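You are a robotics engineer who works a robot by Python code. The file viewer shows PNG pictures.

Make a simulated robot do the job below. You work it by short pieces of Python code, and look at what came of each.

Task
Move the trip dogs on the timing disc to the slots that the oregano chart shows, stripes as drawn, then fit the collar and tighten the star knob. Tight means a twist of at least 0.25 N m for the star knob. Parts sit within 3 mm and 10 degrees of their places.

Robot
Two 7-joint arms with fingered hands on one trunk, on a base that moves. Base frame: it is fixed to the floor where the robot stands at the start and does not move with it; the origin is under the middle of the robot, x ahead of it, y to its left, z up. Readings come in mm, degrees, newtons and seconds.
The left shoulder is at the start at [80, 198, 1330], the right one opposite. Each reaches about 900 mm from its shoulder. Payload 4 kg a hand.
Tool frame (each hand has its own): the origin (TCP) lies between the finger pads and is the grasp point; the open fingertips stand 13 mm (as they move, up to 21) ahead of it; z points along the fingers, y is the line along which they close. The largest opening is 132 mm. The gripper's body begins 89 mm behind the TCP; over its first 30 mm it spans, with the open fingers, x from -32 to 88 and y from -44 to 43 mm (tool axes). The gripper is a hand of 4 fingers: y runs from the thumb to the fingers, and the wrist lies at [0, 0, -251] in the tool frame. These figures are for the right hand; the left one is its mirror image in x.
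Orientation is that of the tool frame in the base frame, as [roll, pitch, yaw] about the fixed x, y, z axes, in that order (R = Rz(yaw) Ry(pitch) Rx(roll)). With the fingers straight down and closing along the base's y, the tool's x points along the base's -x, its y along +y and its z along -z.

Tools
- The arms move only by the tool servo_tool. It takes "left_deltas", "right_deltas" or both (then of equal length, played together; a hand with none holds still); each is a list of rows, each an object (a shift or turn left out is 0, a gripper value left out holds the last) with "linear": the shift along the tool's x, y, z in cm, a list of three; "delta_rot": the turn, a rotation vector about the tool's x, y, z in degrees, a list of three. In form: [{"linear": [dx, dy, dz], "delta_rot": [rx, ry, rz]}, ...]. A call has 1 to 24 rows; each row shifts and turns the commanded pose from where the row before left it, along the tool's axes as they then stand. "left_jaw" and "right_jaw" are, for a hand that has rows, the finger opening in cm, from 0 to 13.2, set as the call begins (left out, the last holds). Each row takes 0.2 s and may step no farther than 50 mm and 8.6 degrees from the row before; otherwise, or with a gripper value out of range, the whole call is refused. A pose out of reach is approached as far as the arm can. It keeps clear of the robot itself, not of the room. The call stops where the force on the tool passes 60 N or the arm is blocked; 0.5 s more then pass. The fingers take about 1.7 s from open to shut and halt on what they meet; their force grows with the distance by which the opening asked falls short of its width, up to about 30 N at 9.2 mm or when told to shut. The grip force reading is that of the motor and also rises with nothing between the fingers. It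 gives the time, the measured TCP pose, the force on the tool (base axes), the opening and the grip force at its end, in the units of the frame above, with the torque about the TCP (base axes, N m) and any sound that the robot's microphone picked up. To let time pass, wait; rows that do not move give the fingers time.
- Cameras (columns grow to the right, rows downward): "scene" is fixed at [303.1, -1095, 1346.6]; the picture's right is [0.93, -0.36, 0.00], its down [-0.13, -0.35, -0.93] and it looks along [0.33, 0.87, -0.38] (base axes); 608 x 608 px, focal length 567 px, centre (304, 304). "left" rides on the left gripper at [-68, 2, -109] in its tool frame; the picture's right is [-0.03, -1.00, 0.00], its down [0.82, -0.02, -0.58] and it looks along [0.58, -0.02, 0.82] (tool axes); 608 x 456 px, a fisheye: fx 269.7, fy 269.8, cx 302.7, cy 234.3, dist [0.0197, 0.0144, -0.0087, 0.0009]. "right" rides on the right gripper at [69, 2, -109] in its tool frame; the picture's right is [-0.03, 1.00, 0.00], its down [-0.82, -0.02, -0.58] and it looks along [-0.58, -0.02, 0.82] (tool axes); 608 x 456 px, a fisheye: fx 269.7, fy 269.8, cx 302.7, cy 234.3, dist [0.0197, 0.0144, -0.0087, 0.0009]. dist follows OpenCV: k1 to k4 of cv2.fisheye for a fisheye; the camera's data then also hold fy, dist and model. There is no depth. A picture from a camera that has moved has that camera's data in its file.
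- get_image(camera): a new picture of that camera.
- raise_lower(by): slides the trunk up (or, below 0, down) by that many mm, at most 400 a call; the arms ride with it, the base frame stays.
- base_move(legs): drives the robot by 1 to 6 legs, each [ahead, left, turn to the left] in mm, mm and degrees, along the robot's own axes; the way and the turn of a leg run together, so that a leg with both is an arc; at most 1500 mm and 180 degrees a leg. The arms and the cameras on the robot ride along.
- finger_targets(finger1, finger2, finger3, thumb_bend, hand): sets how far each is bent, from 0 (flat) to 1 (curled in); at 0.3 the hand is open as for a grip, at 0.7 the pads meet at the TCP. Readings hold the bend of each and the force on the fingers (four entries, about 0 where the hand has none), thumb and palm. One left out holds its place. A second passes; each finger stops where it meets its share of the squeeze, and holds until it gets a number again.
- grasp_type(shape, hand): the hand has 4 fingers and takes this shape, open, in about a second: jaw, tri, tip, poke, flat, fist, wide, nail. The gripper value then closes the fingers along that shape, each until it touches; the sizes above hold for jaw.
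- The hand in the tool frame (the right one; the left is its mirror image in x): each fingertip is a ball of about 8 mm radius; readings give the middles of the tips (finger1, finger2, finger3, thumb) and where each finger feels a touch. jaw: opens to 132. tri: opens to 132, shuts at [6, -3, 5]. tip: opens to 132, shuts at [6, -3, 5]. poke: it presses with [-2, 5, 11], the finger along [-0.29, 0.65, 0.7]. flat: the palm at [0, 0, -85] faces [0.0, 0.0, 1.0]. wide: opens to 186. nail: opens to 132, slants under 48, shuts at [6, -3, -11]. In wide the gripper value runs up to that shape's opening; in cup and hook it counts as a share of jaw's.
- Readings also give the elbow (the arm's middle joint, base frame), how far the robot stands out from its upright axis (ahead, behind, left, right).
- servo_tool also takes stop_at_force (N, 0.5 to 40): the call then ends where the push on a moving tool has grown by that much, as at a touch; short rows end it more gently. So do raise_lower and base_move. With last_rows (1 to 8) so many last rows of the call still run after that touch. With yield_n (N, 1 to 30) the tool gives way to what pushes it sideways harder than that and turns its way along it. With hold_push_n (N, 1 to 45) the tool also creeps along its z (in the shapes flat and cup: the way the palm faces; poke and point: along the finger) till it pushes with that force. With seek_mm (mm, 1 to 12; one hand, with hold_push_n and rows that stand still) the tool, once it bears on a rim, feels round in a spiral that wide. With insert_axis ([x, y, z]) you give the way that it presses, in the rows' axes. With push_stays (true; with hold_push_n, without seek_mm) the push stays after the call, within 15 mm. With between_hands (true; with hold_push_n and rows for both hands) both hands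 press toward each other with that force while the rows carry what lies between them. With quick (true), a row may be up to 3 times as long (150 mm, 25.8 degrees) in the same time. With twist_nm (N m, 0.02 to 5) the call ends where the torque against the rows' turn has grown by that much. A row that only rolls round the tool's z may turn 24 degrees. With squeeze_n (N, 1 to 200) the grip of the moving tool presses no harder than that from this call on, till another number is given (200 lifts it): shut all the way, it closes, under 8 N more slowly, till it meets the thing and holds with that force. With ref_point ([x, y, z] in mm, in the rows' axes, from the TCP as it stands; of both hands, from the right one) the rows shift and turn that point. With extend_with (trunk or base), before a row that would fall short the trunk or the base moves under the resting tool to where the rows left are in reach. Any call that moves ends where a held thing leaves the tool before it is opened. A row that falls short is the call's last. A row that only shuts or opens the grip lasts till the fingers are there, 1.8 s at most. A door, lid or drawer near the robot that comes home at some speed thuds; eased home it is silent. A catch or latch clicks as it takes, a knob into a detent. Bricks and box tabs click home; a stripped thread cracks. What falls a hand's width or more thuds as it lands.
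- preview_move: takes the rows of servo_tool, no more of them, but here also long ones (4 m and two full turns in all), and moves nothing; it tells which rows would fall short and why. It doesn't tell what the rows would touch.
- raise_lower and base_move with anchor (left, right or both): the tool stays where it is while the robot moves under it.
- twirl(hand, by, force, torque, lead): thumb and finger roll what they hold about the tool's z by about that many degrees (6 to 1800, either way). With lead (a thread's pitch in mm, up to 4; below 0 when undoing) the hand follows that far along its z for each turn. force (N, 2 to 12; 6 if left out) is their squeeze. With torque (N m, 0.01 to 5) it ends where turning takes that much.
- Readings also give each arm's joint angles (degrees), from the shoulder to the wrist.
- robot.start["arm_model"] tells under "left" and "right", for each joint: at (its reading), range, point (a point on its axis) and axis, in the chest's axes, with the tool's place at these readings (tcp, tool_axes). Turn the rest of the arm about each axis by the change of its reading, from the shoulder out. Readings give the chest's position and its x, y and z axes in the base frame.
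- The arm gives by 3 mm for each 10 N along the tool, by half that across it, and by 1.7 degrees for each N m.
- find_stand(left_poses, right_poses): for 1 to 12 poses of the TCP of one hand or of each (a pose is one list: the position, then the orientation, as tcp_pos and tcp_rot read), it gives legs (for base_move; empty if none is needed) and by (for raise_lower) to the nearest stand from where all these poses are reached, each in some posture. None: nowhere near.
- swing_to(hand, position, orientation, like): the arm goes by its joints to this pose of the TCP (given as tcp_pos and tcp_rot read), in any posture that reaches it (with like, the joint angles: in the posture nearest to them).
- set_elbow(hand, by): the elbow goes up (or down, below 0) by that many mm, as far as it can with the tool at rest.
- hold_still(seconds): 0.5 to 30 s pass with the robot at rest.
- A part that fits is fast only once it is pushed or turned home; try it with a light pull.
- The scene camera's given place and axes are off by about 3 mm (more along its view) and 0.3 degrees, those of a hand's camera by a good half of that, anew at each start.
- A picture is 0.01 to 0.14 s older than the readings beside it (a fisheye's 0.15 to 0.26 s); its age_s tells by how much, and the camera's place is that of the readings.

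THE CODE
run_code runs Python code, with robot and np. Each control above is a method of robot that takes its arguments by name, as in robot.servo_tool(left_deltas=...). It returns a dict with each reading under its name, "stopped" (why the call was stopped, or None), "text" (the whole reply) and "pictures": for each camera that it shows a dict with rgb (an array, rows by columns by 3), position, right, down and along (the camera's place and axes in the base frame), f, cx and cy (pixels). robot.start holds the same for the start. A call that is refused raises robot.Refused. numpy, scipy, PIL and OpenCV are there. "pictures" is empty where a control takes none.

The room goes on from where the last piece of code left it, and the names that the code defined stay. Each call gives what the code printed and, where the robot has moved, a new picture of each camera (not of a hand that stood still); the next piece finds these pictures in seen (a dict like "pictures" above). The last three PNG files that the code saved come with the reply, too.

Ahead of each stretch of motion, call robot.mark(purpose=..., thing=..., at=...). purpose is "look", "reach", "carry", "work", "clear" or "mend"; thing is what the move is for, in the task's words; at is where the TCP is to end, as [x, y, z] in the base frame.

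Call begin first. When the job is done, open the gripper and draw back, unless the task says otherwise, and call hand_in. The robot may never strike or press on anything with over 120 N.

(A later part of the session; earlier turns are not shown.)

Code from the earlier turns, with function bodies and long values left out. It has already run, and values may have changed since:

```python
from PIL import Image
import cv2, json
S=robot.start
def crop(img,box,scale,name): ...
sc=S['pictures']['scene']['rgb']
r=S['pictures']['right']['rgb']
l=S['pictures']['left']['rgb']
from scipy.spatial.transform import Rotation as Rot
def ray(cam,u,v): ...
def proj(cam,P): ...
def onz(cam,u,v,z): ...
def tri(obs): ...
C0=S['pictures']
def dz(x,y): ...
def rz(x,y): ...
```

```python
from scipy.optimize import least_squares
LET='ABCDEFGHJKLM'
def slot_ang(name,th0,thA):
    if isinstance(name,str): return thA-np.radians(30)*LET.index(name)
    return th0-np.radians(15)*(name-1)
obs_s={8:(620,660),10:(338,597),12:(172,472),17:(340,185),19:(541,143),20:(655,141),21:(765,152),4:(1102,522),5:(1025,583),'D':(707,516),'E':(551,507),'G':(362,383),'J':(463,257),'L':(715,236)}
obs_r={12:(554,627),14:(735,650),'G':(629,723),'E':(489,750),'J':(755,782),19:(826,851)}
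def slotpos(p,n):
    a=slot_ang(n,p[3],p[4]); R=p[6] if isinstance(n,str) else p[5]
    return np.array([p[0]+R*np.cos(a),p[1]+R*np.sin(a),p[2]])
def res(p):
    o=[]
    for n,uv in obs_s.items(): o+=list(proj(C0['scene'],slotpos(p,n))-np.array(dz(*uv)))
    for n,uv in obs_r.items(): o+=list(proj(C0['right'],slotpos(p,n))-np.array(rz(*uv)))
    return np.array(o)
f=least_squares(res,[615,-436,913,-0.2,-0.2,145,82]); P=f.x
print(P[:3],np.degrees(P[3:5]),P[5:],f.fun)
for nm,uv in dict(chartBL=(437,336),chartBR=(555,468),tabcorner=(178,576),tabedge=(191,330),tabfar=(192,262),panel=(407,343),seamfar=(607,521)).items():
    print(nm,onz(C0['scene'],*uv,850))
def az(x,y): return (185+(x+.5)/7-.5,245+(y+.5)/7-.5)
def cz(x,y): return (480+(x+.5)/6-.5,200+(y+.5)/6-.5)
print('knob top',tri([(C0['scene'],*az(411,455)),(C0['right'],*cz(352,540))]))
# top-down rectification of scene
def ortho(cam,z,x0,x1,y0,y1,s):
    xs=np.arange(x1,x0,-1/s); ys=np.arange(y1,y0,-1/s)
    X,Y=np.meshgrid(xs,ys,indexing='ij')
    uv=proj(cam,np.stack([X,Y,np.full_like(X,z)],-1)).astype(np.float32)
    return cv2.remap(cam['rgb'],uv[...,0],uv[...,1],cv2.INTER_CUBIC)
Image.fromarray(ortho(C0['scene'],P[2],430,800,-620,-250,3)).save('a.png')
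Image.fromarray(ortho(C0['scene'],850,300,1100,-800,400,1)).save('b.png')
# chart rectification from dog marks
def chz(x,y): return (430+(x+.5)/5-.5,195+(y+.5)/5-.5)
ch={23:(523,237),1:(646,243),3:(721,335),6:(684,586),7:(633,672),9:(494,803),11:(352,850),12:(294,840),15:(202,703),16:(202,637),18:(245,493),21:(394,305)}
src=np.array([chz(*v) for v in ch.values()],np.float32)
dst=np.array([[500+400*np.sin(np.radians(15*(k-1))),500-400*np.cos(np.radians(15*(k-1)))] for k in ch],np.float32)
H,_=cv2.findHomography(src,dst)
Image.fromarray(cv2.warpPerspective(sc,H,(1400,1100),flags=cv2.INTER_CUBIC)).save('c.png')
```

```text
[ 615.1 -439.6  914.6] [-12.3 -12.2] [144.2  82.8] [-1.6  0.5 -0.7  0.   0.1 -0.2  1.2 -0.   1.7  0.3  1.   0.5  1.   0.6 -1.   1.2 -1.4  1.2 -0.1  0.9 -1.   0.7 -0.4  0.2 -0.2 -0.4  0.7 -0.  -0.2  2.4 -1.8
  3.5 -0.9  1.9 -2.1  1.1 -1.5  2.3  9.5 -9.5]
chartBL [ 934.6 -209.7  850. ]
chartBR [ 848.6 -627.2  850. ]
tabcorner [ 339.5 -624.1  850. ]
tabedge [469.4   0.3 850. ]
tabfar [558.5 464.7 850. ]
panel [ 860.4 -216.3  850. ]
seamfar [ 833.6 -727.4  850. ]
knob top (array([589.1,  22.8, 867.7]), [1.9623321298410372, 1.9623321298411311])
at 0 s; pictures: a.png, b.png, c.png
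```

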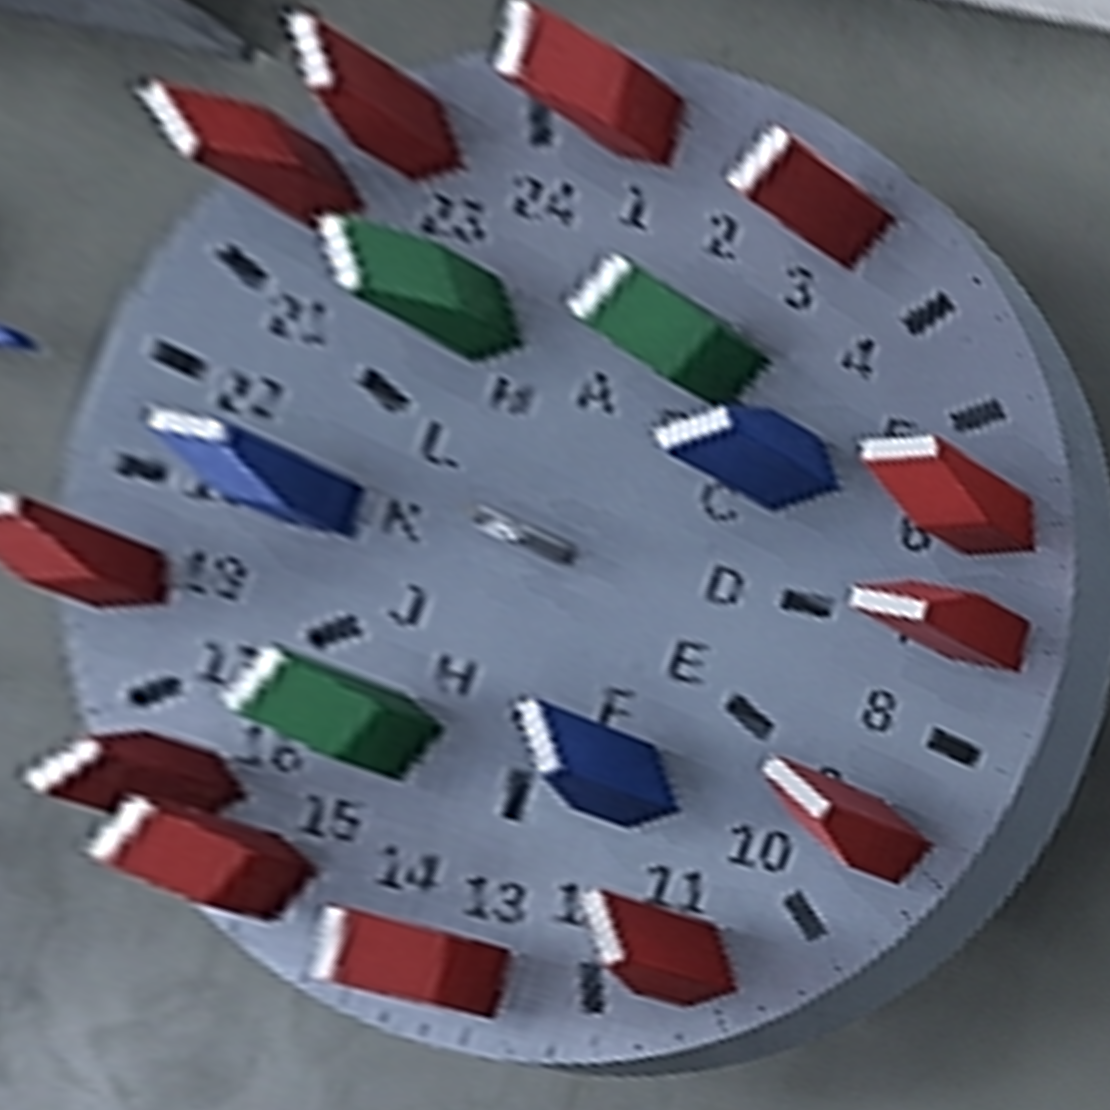

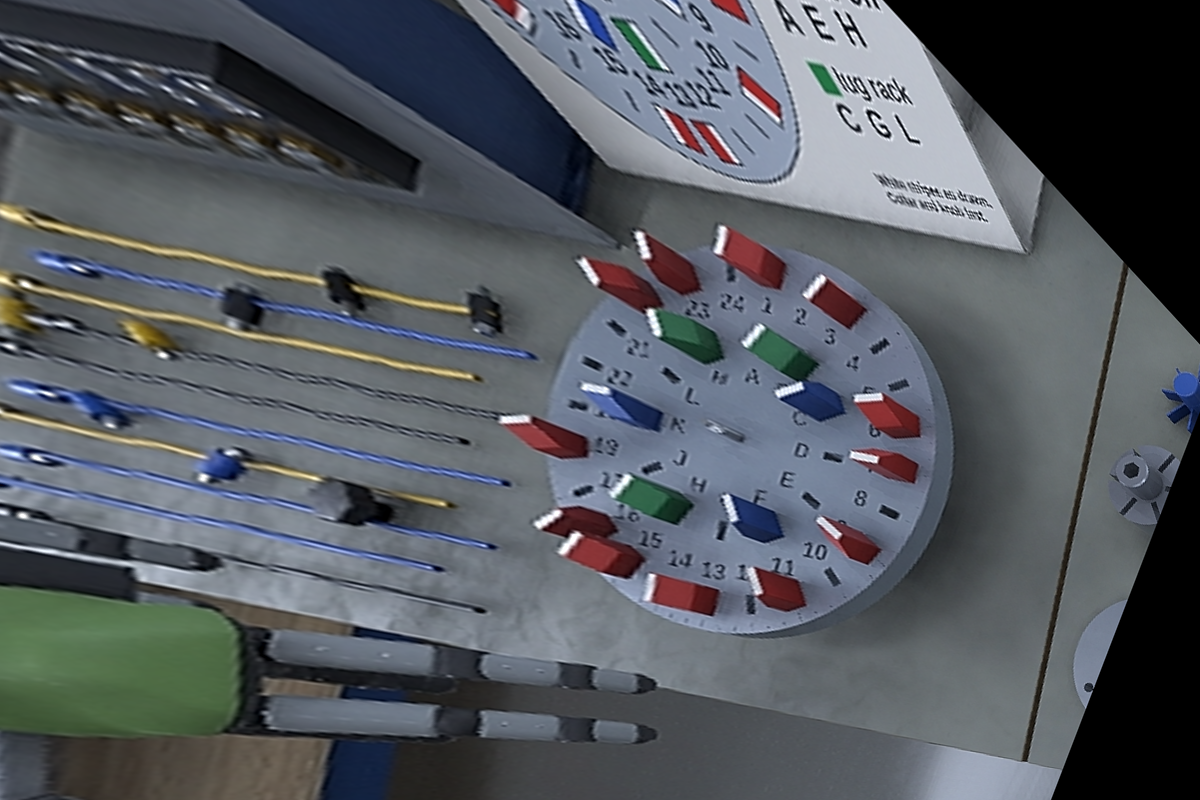

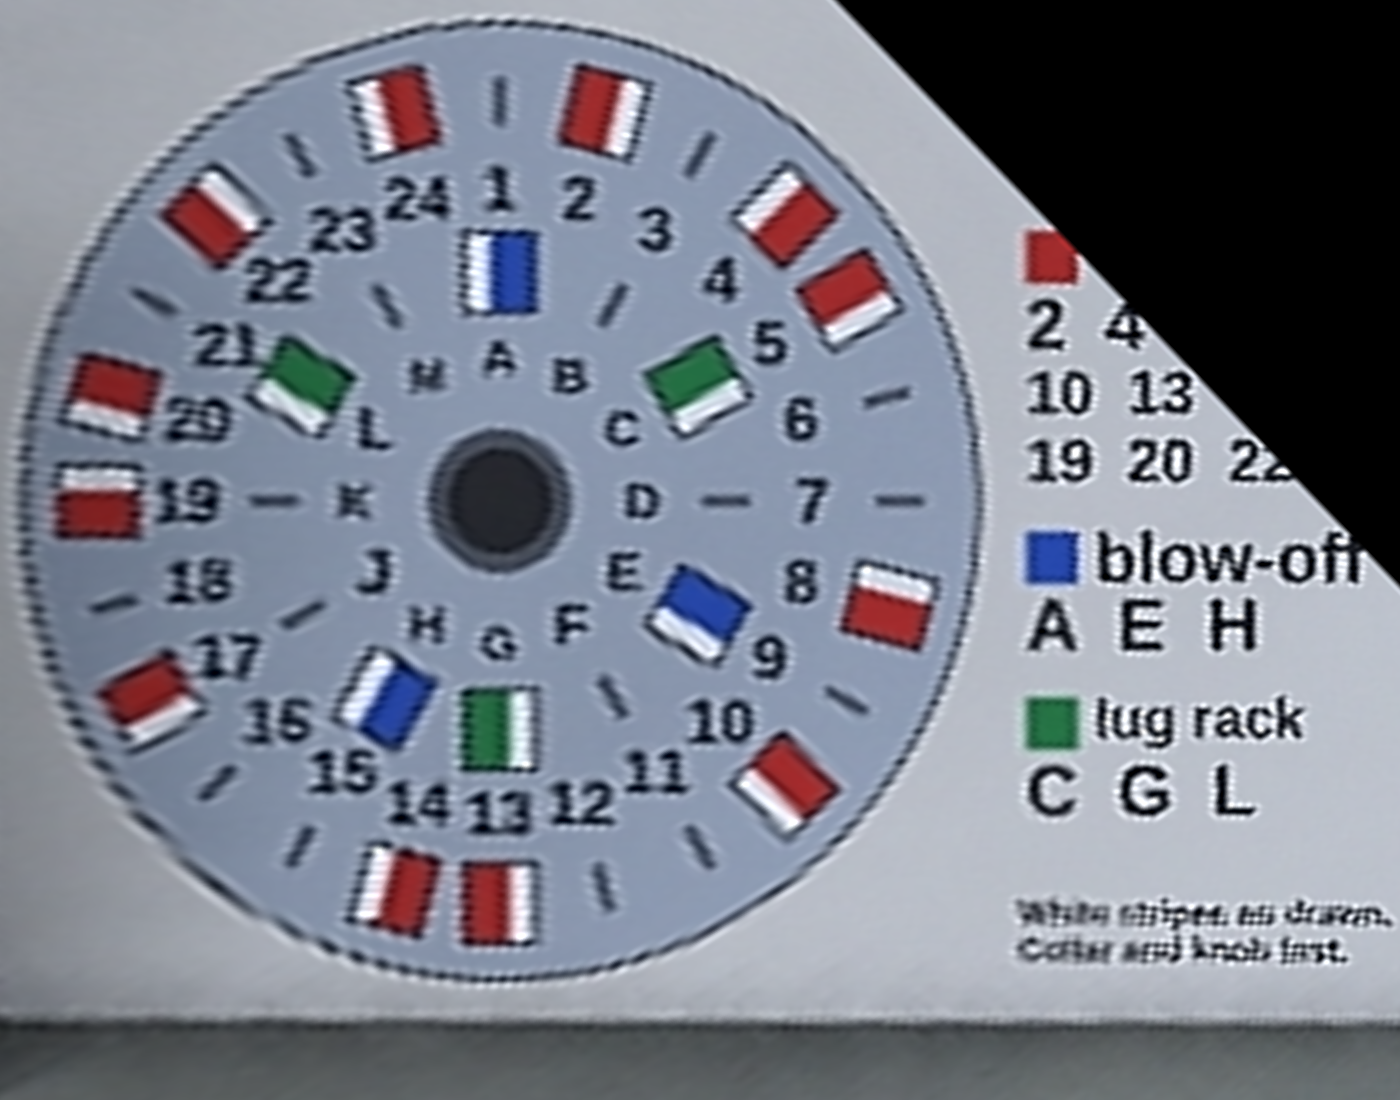

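```python
obs_r[20]=obs_r.pop(19)
f=least_squares(res,[615,-436,913,-0.2,-0.2,145,82]); P=f.x
print(P[:3],np.degrees(P[3:5]),P[5:],f.fun)
AM=S['arm_model']
def fk(hand,q):
    m=AM[hand]; Rm=np.eye(3); t=np.zeros(3); pts=[]
    for i in range(7):
        p=np.array(m['point'][i]); a=np.array(m['axis'][i]); a=a/np.linalg.norm(a)
        pts.append(Rm@p+t)
        Ri=Rot.from_rotvec(a*np.radians(q[i]-m['at'][i])).as_matrix()
        t=t+Rm@(p-Ri@p); Rm=Rm@Ri
    return Rm@np.array(m['tcp'])+t, Rm@np.array(m['tool_axes']).T, pts
def Rdown(yaw): return Rot.from_euler('xyz',[180,0,yaw],degrees=True).as_matrix()
def ik(hand,p,Rm,q0,margin=2):
    rg=np.array(AM[hand]['range']); lo=rg[:,0]+margin; hi=rg[:,1]-margin
    def r_(q):
        pp,RR,_=fk(hand,q)
        return np.r_[pp-p,300*Rot.from_matrix(RR@Rm.T).as_rotvec(),0.002*(q-q0)]
    f=least_squares(r_,np.clip(q0,lo+.01,hi-.01),bounds=(lo,hi))
    return f.x,np.linalg.norm(f.fun[:6])
q0=np.array(AM['right']['at'])
for zz in (-300,-350,-400,-450,-500):
    row=[]
    for d in (200,250,300,350,450,550,600,625):
        q,e=ik('right',np.array([77.6+d,-196,zz]),Rdown(200),q0)
        row.append('%d:%s'%(d,('ok j6=%d j7=%d'%(q[5],q[6])) if e<1 else 'NO'))
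    print(zz,row)
poses=[list(slotpos(P,n)+[0,0,20])+[180,0,180] for n in (1,4,7,10,13,16,19,22)]
print(robot.find_stand(right_poses=poses))
```

```text
[ 615.9 -436.8  913. ] [-11.4 -11.3] [145.5  82.6] [-0.3  1.  -0.1  0.9 -0.3  0.7 -0.5  0.1  0.   0.1 -0.6  0.1 -0.4  0.2 -0.1  0.6 -0.2  0.7  0.3  0.5 -0.3  0.6 -0.3  0.6 -0.9 -0.  -0.5 -0.   0.5  0.9 -0.4
  1.3  0.7  1.2  0.3  1.   0.2  1.1  0.6  0.6]
-300 ['200:NO', '250:NO', '300:NO', '350:NO', '450:ok j6=161 j7=-2', '550:ok j6=154 j7=4', '600:ok j6=139 j7=16', '625:ok j6=129 j7=23']
-350 ['200:NO', '250:ok j6=161 j7=-2', '300:ok j6=161 j7=-2', '350:ok j6=161 j7=-2', '450:ok j6=160 j7=-1', '550:ok j6=142 j7=14', '600:ok j6=128 j7=23', '625:ok j6=119 j7=29']
-400 ['200:ok j6=157 j7=1', '250:ok j6=158 j7=0', '300:ok j6=158 j7=1', '350:ok j6=155 j7=3', '450:ok j6=146 j7=10', '550:ok j6=130 j7=22', '600:ok j6=118 j7=30', '625:ok j6=107 j7=35']
-450 ['200:ok j6=138 j7=17', '250:ok j6=141 j7=15', '300:ok j6=141 j7=14', '350:ok j6=140 j7=15', '450:ok j6=133 j7=20', '550:ok j6=119 j7=29', '600:ok j6=106 j7=36', '625:NO']
-500 ['200:ok j6=122 j7=27', '250:ok j6=125 j7=25', '300:ok j6=126 j7=25', '350:ok j6=126 j7=25', '450:ok j6=121 j7=28', '550:ok j6=108 j7=35', '600:NO', '625:NO']
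{'stopped': None, 'text': 'legs: [[225.0, -75.0, 0.0], [0.0, 0.0, 15.0]]\nby: 100.0', 'legs': [[225.0, -75.0, 0.0], [0.0, 0.0, 15.0]], 'by': 100.0, 'pictures': {}}
at 0 s; pictures: scene
```

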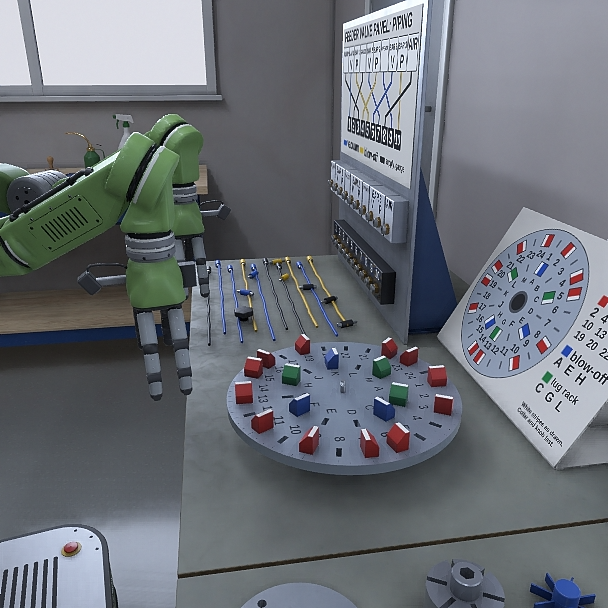

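```python
for nm,uv in dict(leg1=(523,213),leg2=(585,220),leg3=(1090,345)).items(): print(nm,onz(C0['right'],*rz(*uv),0))
# base top: red button seen in scene, right and left
print(tri([(C0['scene'],71,549),(C0['right'],*rz(1067,78)),(C0['left'],*rz(567,416))]))
zb=tri([(C0['scene'],71,549),(C0['right'],*rz(1067,78)),(C0['left'],*rz(567,416))])[0][2]
for uv in [(650,365),(510,430),(800,430),(540,370),(780,380)]: print(onz(C0['left'],*rz(*uv),zb))
for uv in [(610,540),(690,540),(570,530),(740,533)]: print('col',onz(C0['left'],*rz(*uv),zb))
Image.fromarray(ortho(C0['left'],850,300,750,-450,400,1.4)).save('a.png')
Image.fromarray(ortho(C0['right'],850,300,1000,-800,400,1)).save('b.png')
```

```text
leg1 [ 378.1 -683.5    0. ]
leg2 [ 401.  -575.9    0. ]
leg3 [606.8 410.2   0. ]
(array([143.9, 129.2, 243.4]), [3.332812352047366, 3.854000351813851, 1.6613551566704694])
[225.2   4.  243.4]
[120.4 223.8 243.4]
[ 128.1 -222.5  243.4]
[218.1 166.3 243.4]
[ 207.7 -184.7  243.4]
col [-84.8  76.4 243.4]
col [-81.3 -59.2 243.4]
col [-65.9 143.8 243.4]
col [ -64.8 -142.6  243.4]
at 0 s; pictures: a.png, b.png
```

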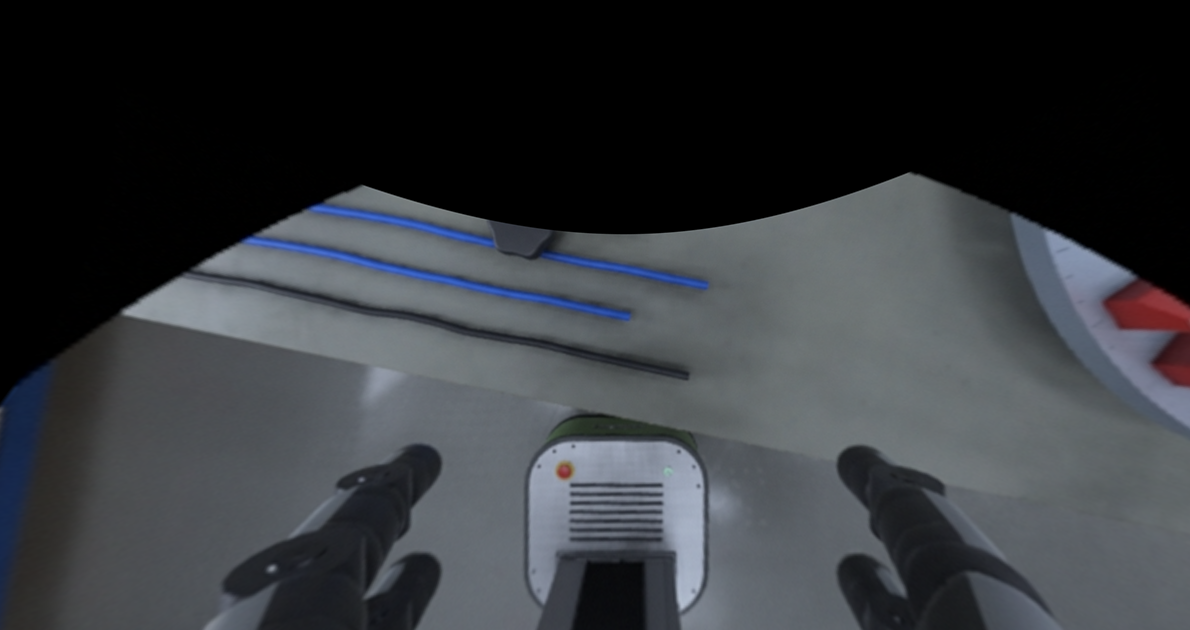

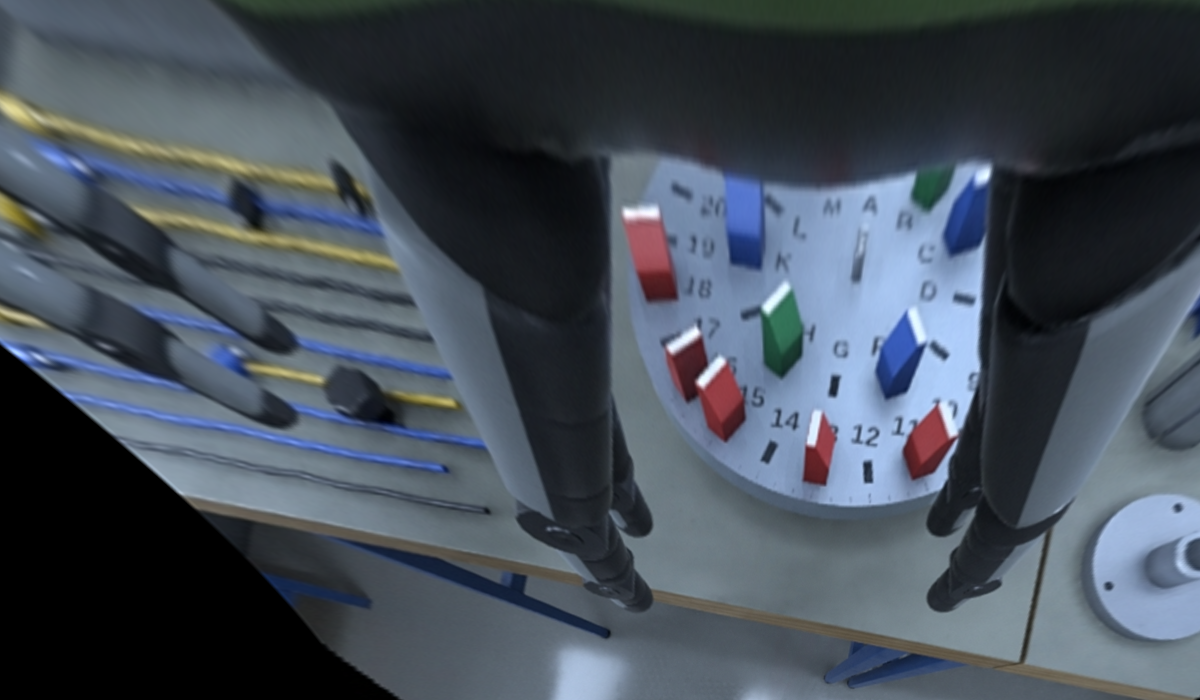

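```python
ST=dict(S)
def upd(r):
    global ST
    for k,v in r.items():
        if k not in('pictures',): ST[k]=v
    return r
def show(r,hand='right',extra=()):
    ks=['t','stopped']+[hand+'_'+k for k in ('tcp_pos','tcp_rot','force','ft_torque','width','grasp_force','joint angles')]+list(extra)
    print({k:(np.array(r[k]).tolist() if k in r and r[k] is not None else None) for k in ks})
robot.mark(purpose='reach',thing='trip dogs on the timing disc',at=[435,-647,1026])
r1=upd(robot.raise_lower(by=40)); show(r1)
r1=upd(robot.base_move(legs=[[168,-185,-11]])); print(r1['text'])
```

```text
{'t': 1.1, 'stopped': None, 'right_tcp_pos': [366.4, -383.6, 1025.9], 'right_tcp_rot': [179.9, -0.1, 180.0], 'right_force': [0.2, -0.3, 0.1], 'right_ft_torque': [0.02, 0.02, 0.0], 'right_width': 132.0, 'right_grasp_force': 0.0, 'right_joint angles': [33.2, -38.5, 93.0, 63.5, 106.0, 163.7, -17.2]}
t: 3.6
left_tcp_pos: [587.3, -341.5, 1025.2]
left_tcp_rot: [179.7, -0.1, 169.1]
left_force: [-0.5, -0.2, -0.2]
left_ft_torque: [-0.02, -0.01, 0.03]
left_width: 131.9
left_grasp_force: 0.1
left_shape: jaw
left_bend: [0.3, 0.3, 0.3, 0.3]
left_finger forces: [0.1, 0.0, 0.0, 0.1, 0.0, 0.1]
left_fingertips: [[-17.6, 74.5, 5.6], [17.7, 74.5, 4.5], [17.6, -74.5, 4.8], [-18.2, -74.5, 5.2]]
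left_joint angles: [-34.3, -1.0, 68.4, 50.6, 106.0, 163.6, -129.7]
left_elbow: [384.1, -134.1, 1167.9]
right_tcp_pos: [435.3, -643.9, 1025.4]
right_tcp_rot: [179.8, 0.0, 169.0]
right_force: [0.0, -0.2, -0.4]
right_ft_torque: [-0.01, -0.01, -0.01]
right_width: 132.0
right_grasp_force: 0.2
right_shape: jaw
right_bend: [0.3, 0.3, 0.3, 0.3]
right_finger forces: [0.0, 0.1, 0.0, 0.0, 0.0, 0.0]
right_fingertips: [[18.5, 73.4, 4.7], [-18.1, 74.0, 4.9], [-18.1, -74.3, 5.4], [17.9, -74.3, 4.9]]
right_joint angles: [33.3, -38.8, 93.2, 63.6, 106.0, 163.7, -17.3]
right_elbow: [230.6, -439.9, 1168.7]
trunk travel left (down, up): [-776.0, 64.0]
robot x, y, heading: [147.4, -196.8, -10.6]
stands out: [551.0, 275.0, 289.0, 468.0]
chest position: [152.8, -199.9, 1366.6]
chest axes: [[0.9818, -0.19, -0.0025], [0.19, 0.9818, 0.0021], [0.0021, -0.0025, 1.0]]
at 4 s; pictures: scene, right, left
```

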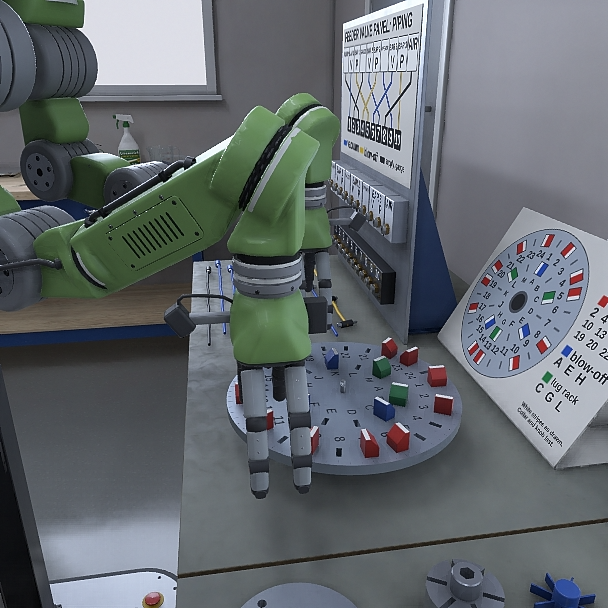

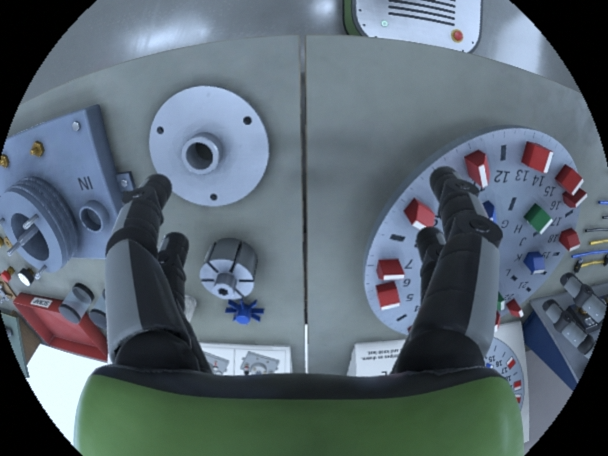

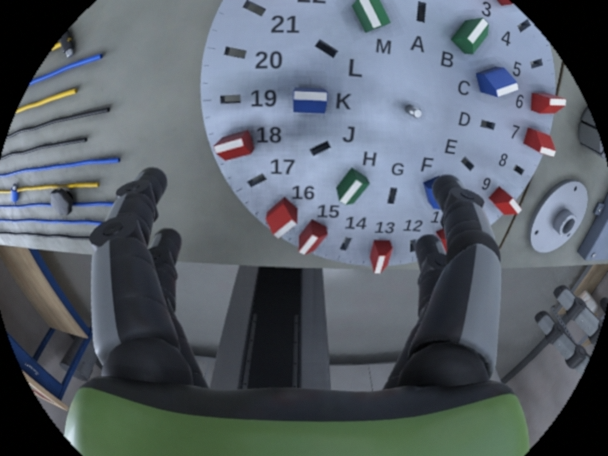

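```python
C1=dict(seen)
crop(C1['right']['rgb'],(0,60,320,400),4,'a.png')
crop(C1['left']['rgb'],(0,0,608,300),2.5,'b.png')
crop(C1['right']['rgb'],(340,100,608,456),3.5,'c.png')
```

```text
at 4 s; pictures: a.png, b.png, c.png
```

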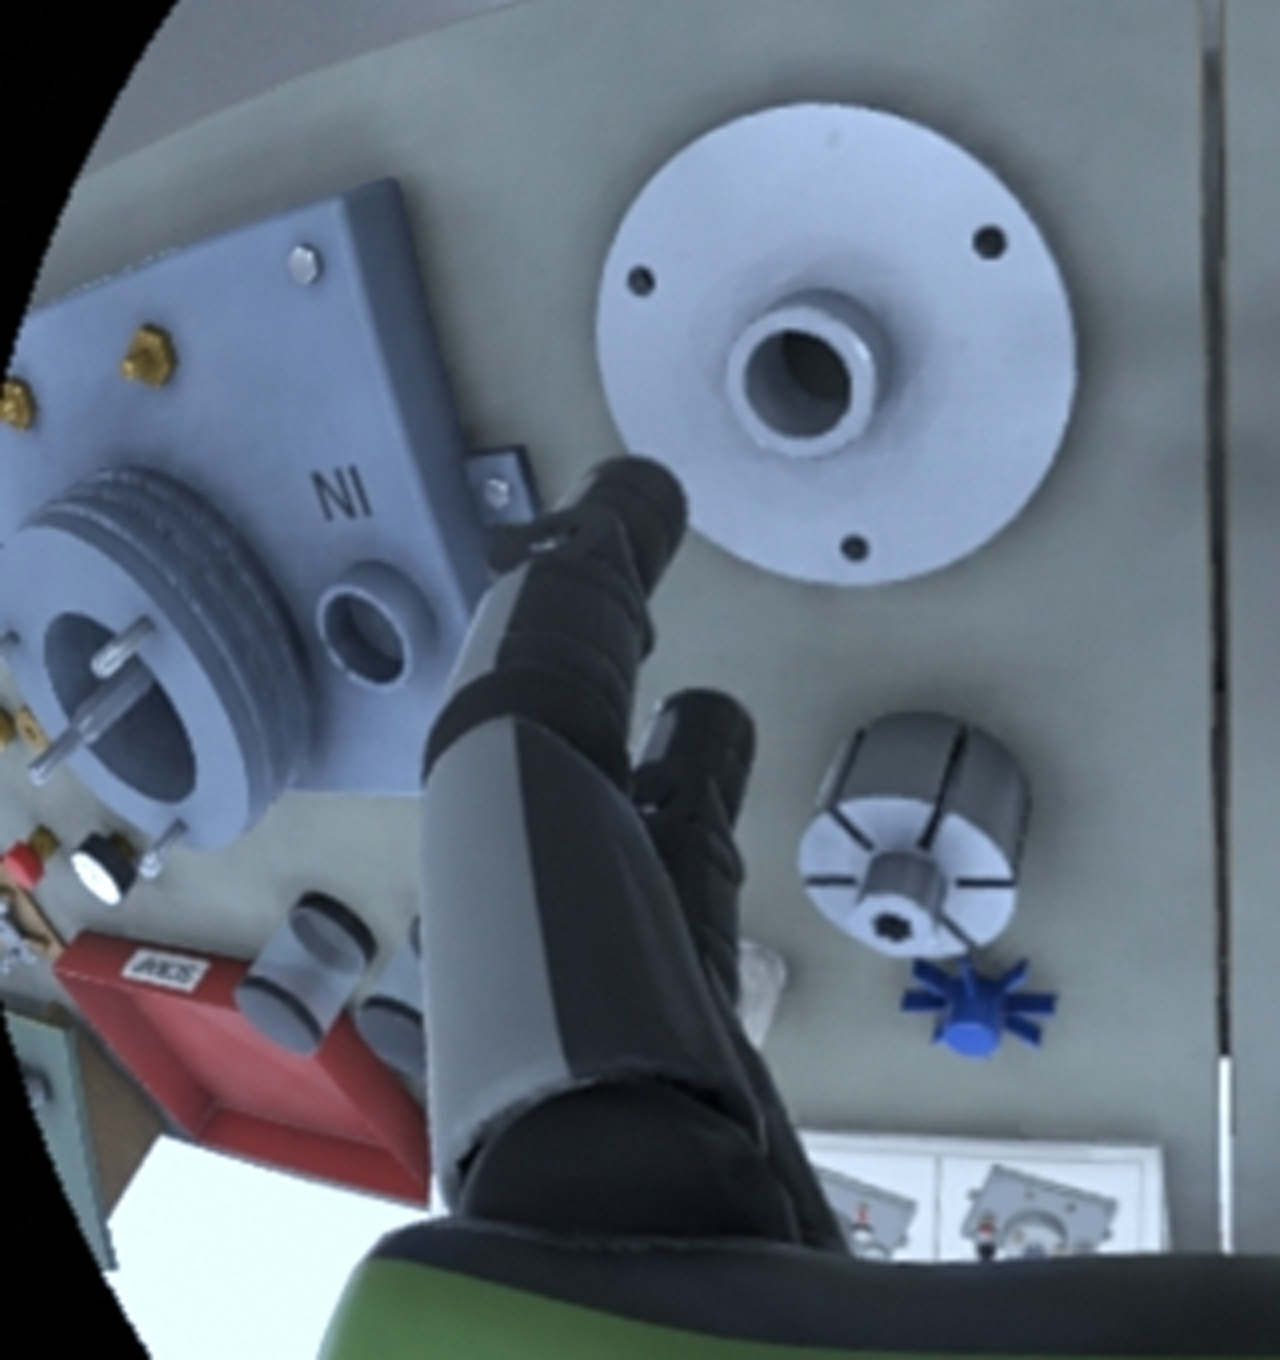

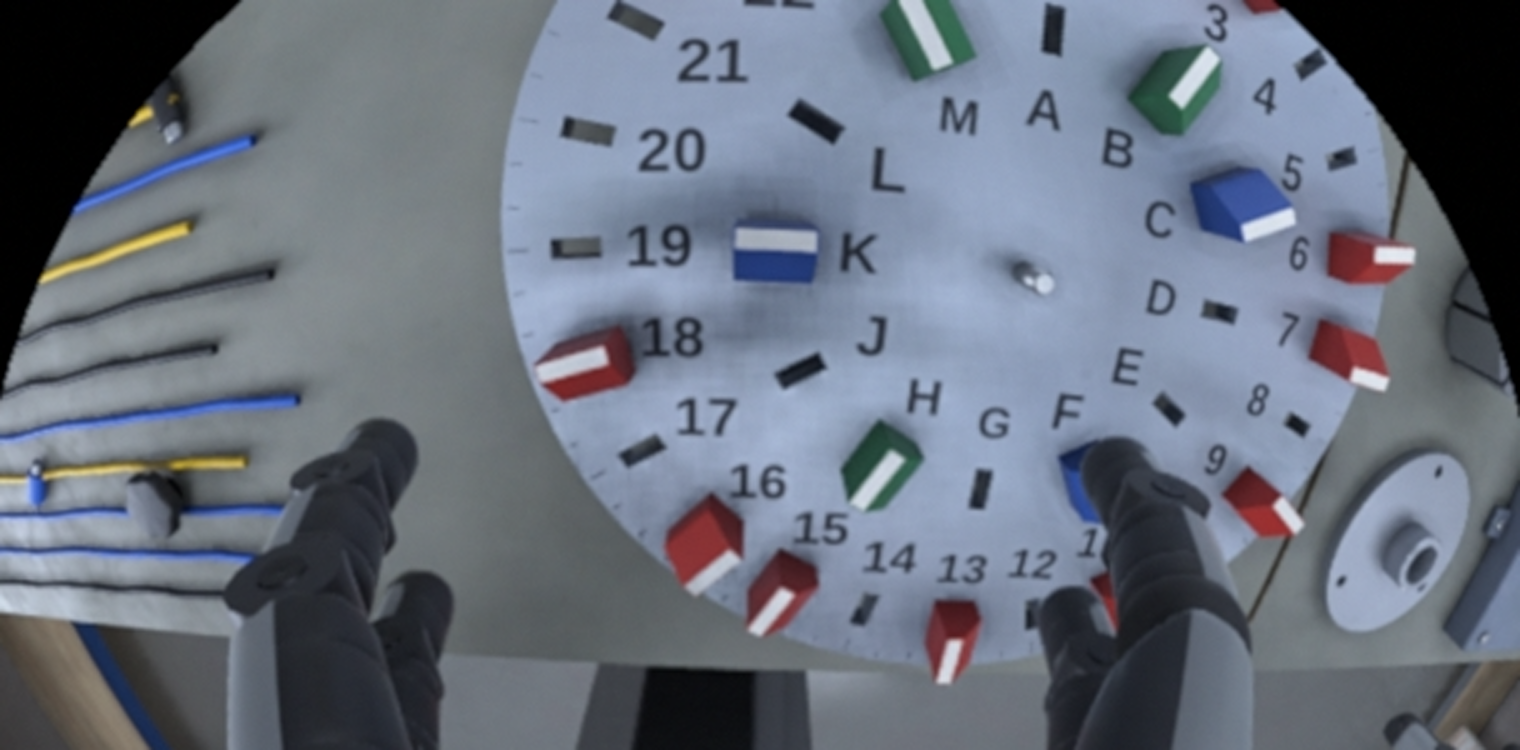

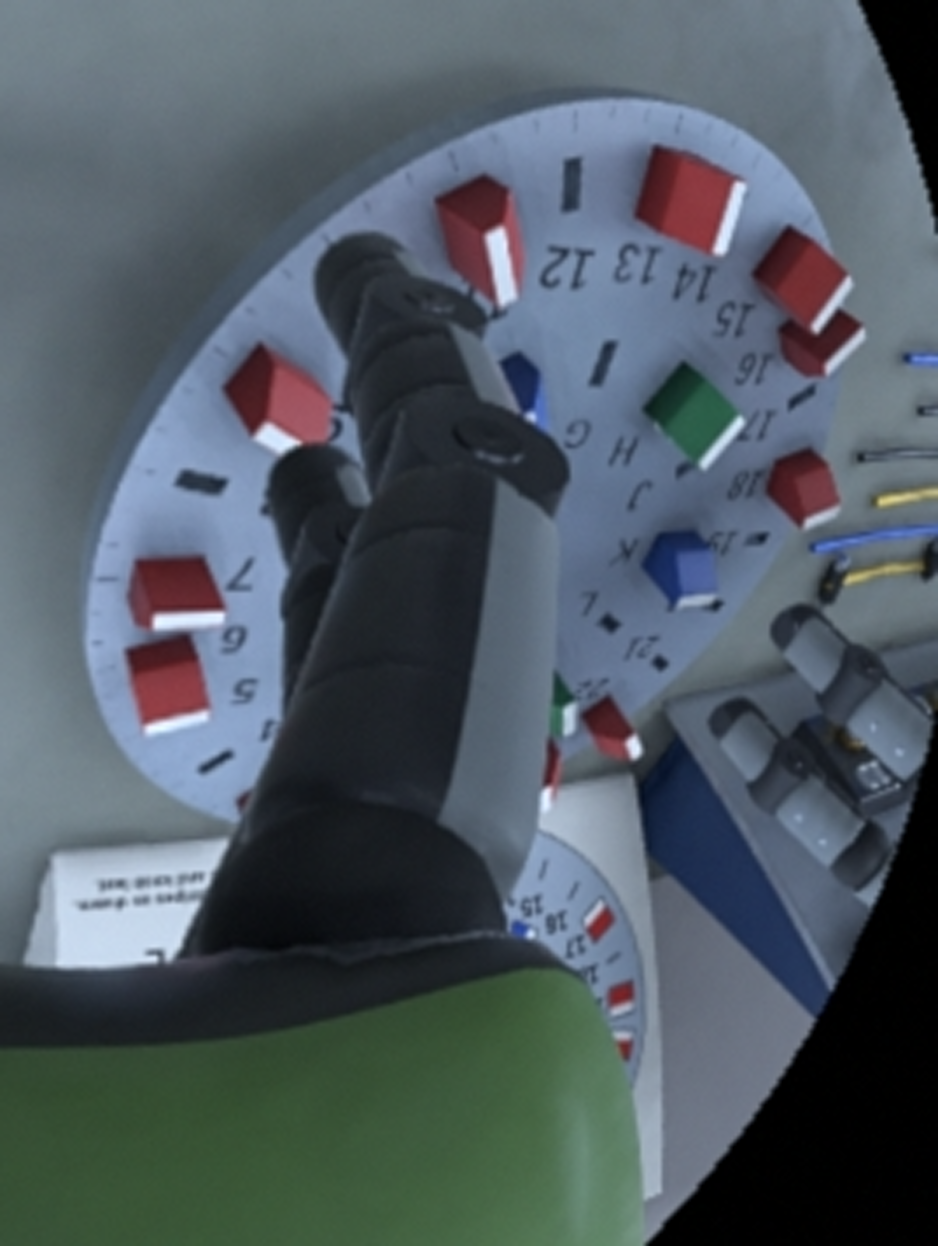

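```python
ALL=list(range(1,25))+list(LET)
occ={1:('r','ccw'),3:('r','cw'),6:('r','ccw'),7:('r','cw'),9:('r','ccw'),11:('r','ccw'),13:('r','cw'),15:('r','cw'),16:('r','ccw'),18:('r','cw'),22:('r','ccw'),23:('r','cw'),
     'B':('g','ccw'),'C':('b','cw'),'F':('b','ccw'),'H':('g','cw'),'K':('b','cw'),'M':('g','ccw')}
goal={2:('r','cw'),4:('r','ccw'),5:('r','cw'),8:('r','ccw'),10:('r','cw'),13:('r','ccw'),14:('r','cw'),17:('r','ccw'),19:('r','cw'),20:('r','ccw'),22:('r','cw'),24:('r','ccw'),
     'A':('b','ccw'),'C':('g','cw'),'E':('b','cw'),'G':('g','ccw'),'H':('b','cw'),'L':('g','ccw')}
def sframe(p,n):
    a=slot_ang(n,p[3],p[4]); return slotpos(p,n),np.array([np.cos(a),np.sin(a),0]),np.array([-np.sin(a),np.cos(a),0])
def patch(cam,c,er,et,w=18,h=12,s=5):
    a=(np.arange(2*w*s)+.5)/s-w; b=(np.arange(2*h*s)+.5)/s-h
    A,B=np.meshgrid(a,-b)
    uv=proj(cam,c+A[...,None]*er+B[...,None]*et).astype(np.float32)
    ok=(uv[...,0]>1).all() and (uv[...,1]>1).all() and (uv[...,0]<cam['rgb'].shape[1]-2).all() and (uv[...,1]<cam['rgb'].shape[0]-2).all()
    return cv2.remap(cam['rgb'],uv[...,0],uv[...,1],cv2.INTER_CUBIC),A,B,ok
def detect(cam,p,n,camfix=None):
    c,er,et=sframe(p,n); cf=camfix or cam
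    im,A,B,ok=patch(cf,c,er,et,w=14,h=9)
    if not ok: return None
    g=im.astype(float).mean(2); bg=np.percentile(g,70)
    if bg<85: return None
    m=(g<bg*0.80).astype(np.uint8)
    nl,lab,stt,cen=cv2.connectedComponentsWithStats(m)
    best=None
    for i in range(1,nl):
        x,y,w,h,ar=stt[i]
        if x==0 or y==0 or x+w==m.shape[1] or y+h==m.shape[0]: continue
        if not(12<w/5<19 and 4.5<h/5<10.5 and ar>0.7*w*h): continue
        mm=lab==i
        sat=(im[mm].max(1).astype(float)-im[mm].min(1)).max()
        if sat>60: continue
        best=(A[mm].mean(),B[mm].mean(),w/5,h/5)
    if best is None: return None
    pt=c+best[0]*er+best[1]*et
    return proj(cf,pt),best
def fixcam(cam,e):
    # e: shift(3, camera axes, mm), rotvec(3, camera axes, deg)
    M=np.array([cam['right'],cam['down'],cam['along']]).T
    U,_,Vt=np.linalg.svd(M); M=U@Vt
    M2=M@Rot.from_rotvec(np.radians(e[3:6])).as_matrix()
    c=dict(cam); c['position']=np.array(cam['position'])+M@e[:3]; c['right'],c['down'],c['along']=M2.T
    return c
E={'scene':np.zeros(6),'right':np.zeros(6),'left':np.zeros(6)}
OBS=[]
def addobs(name,cam,tag,verbose=True):
    cf=fixcam(cam,E[name]); o={}
    for n in ALL:
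        if n in occ: continue
        d=detect(cam,P,n,cf)
        if d is not None: o[n]=d[0]; 
        if d is not None and verbose: print('  ',n,np.array(d[1]),end=';')
    if verbose: print()
    if o: OBS.append((name,{k:v for k,v in cam.items()},o,tag))
    return o
for nm,cam,tag in [('scene',C0['scene'],'s0'),('right',C0['right'],'r0'),('right',C1['right'],'r1'),('left',C1['left'],'l1')]:
    print(tag); addobs(nm,cam,tag)
def bundle(verbose=True):
    global P
    def unpack(x):
        p=np.array([x[0],x[1],x[2],x[3],x[3],x[4],x[5]])
        return p,{'scene':x[6:12],'right':x[12:18],'left':x[18:24]}
    def r_(x):
        p,e=unpack(x); o=[]
        for name,cam,ob,tag in OBS:
            cf=fixcam(cam,e[name]); pts=np.array([slotpos(p,n) for n in ob])
            o.append(((proj(cf,pts)-np.array(list(ob.values())))/0.4).ravel())
        o.append(e['scene']/[2,2,4,.25,.25,.25]); o.append(e['right']/[1.2,1.2,2,.15,.15,.15]); o.append(e['left']/[1.2,1.2,2,.15,.15,.15])
        return np.concatenate(o)
    x0=np.r_[P[:4],P[5:],E['scene'],E['right'],E['left']]
    f=least_squares(r_,x0,loss='soft_l1',x_scale='jac'); P,e=unpack(f.x); E.update(e)
    sd=np.sqrt(np.diag(np.linalg.inv(f.jac.T@f.jac)))
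    if verbose:
        with np.printoptions(precision=2):
            print('disc',P[:3],round(np.degrees(P[3]),2),P[5:],'sd',sd[:3]); 
            for k in E: print(k,E[k])
            i=0
            for name,cam,ob,tag in OBS:
                rr=f.fun[i:i+2*len(ob)].reshape(-1,2)*.4; i+=2*len(ob); print(tag,len(ob),'mean',rr.mean(0),'rms %.2f'%np.sqrt((rr**2).mean()),end=' | ')
            print()
bundle()
```

```text
s0
   4 [-0.5  0.9 17.6  9. ];   5 [-0.8  0.8 18.   8.2];   8 [-1.6  0.1 18.4  8. ];   10 [-1.1 -0.7 18.6  8.2];   19 [ 0.  -0.5 18.2  7.8];   D [-1.1  0.2 17.8  7.6];   E [-1.5 -0.3 18.4  7.8];   G [-1.6 -1.2 18.   9.2];   J [-0.2 -1.1 18.6  8.8];   L [ 0.3 -0.7 18.6  7.8];
r0
   12 [ 1.3  0.  17.8  7.6];   14 [ 1.   1.1 18.   7.6];   20 [-2.   2.1 18.   8. ];
r1
   4 [-1.2 -2.  17.8  8.4];   8 [ 0.8 -2.4 17.6  8. ];   12 [ 2.1  0.1 17.2  8. ];   17 [-0.7  2.9 17.8  7.8];   19 [-1.2  2.9 18.   8. ];   20 [ 0.   1.7 16.   7.8];   G [ 2.   0.7 17.8  7.6];   L [-2.8  1.8 18.6  8. ];
l1
   5 [-1.4 -4.5 18.   7.8];   19 [ 2.8  4.6 17.6  7.6];   20 [ 1.7  4.7 17.6  7.4];   J [ 4.5  2.8 17.8  7.8];   L [-0.7  4.8 17.6  7.8];
disc [ 612.61 -435.11  915.11] -11.47 [145.01  81.99] sd [1.5  1.85 1.56]
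scene [-1.52 -0.32  0.3   0.09 -0.17  0.02]
right [ 1.74  0.19 -2.01 -0.    0.04  0.03]
left [ 1.87 -1.31  0.38 -0.    0.02 -0.16]
s0 10 mean [-0.01 -0.  ] rms 0.12 | r0 3 mean [0.04 0.03] rms 0.14 | r1 8 mean [-0.02 -0.02] rms 0.20 | l1 5 mean [-0.01 -0.01] rms 0.23 |
at 4 s; pictures: none, as the robot has not moved
```

```python
DG=dict(L=24,W=18,h1=14,h2=28,w=6)
def dog_edges(c,er,et,side,D=None):
    D=D or DG
    s=1 if side=='ccw' else -1   # et points ccw
    prof=[(-D['W']/2,0),(D['W']/2,0),(D['W']/2,D['h2']),(D['W']/2-D['w'],D['h2']),(-D['W']/2,D['h1'])]
    ez=np.cross(er,et)
    V=[[c+er*a*D['L']/2+et*s*t+ez*z for t,z in prof] for a in(-1,1)]
    ed=[]
    for k in range(5):
        ed+= [(V[0][k],V[0][(k+1)%5]),(V[1][k],V[1][(k+1)%5]),(V[0][k],V[1][k])]
    return ed
def overlay(cam,name,box,scale,edges,fn=None,col=(255,255,0)):
    cf=fixcam(cam,E[name]); x0,y0,x1,y1=box
    im=cv2.resize(cam['rgb'][y0:y1,x0:x1],None,fx=scale,fy=scale,interpolation=cv2.INTER_CUBIC).copy()
    for a,b in edges:
        uv=(proj(cf,np.array([a,b]))-[x0,y0]+.5)*scale-.5
        cv2.line(im,tuple((uv[0]*16).astype(int).tolist()),tuple((uv[1]*16).astype(int).tolist()),col,1,cv2.LINE_AA,4)
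    if fn: Image.fromarray(im).save(fn)
    return im
def all_edges(o=None):
    ed=[]
    for n,(c,s) in (o or occ).items(): ed+=dog_edges(*sframe(P,n),s)
    return ed
overlay(C0['scene'],'scene',(280,380,460,470),8,all_edges(),'a.png')
overlay(C1['right'],'right',(370,130,590,320),6,all_edges(),'b.png')
overlay(C1['left'],'left',(200,0,570,280),4,all_edges(),'c.png');
```

```text
at 4 s; pictures: a.png, b.png, c.png
```

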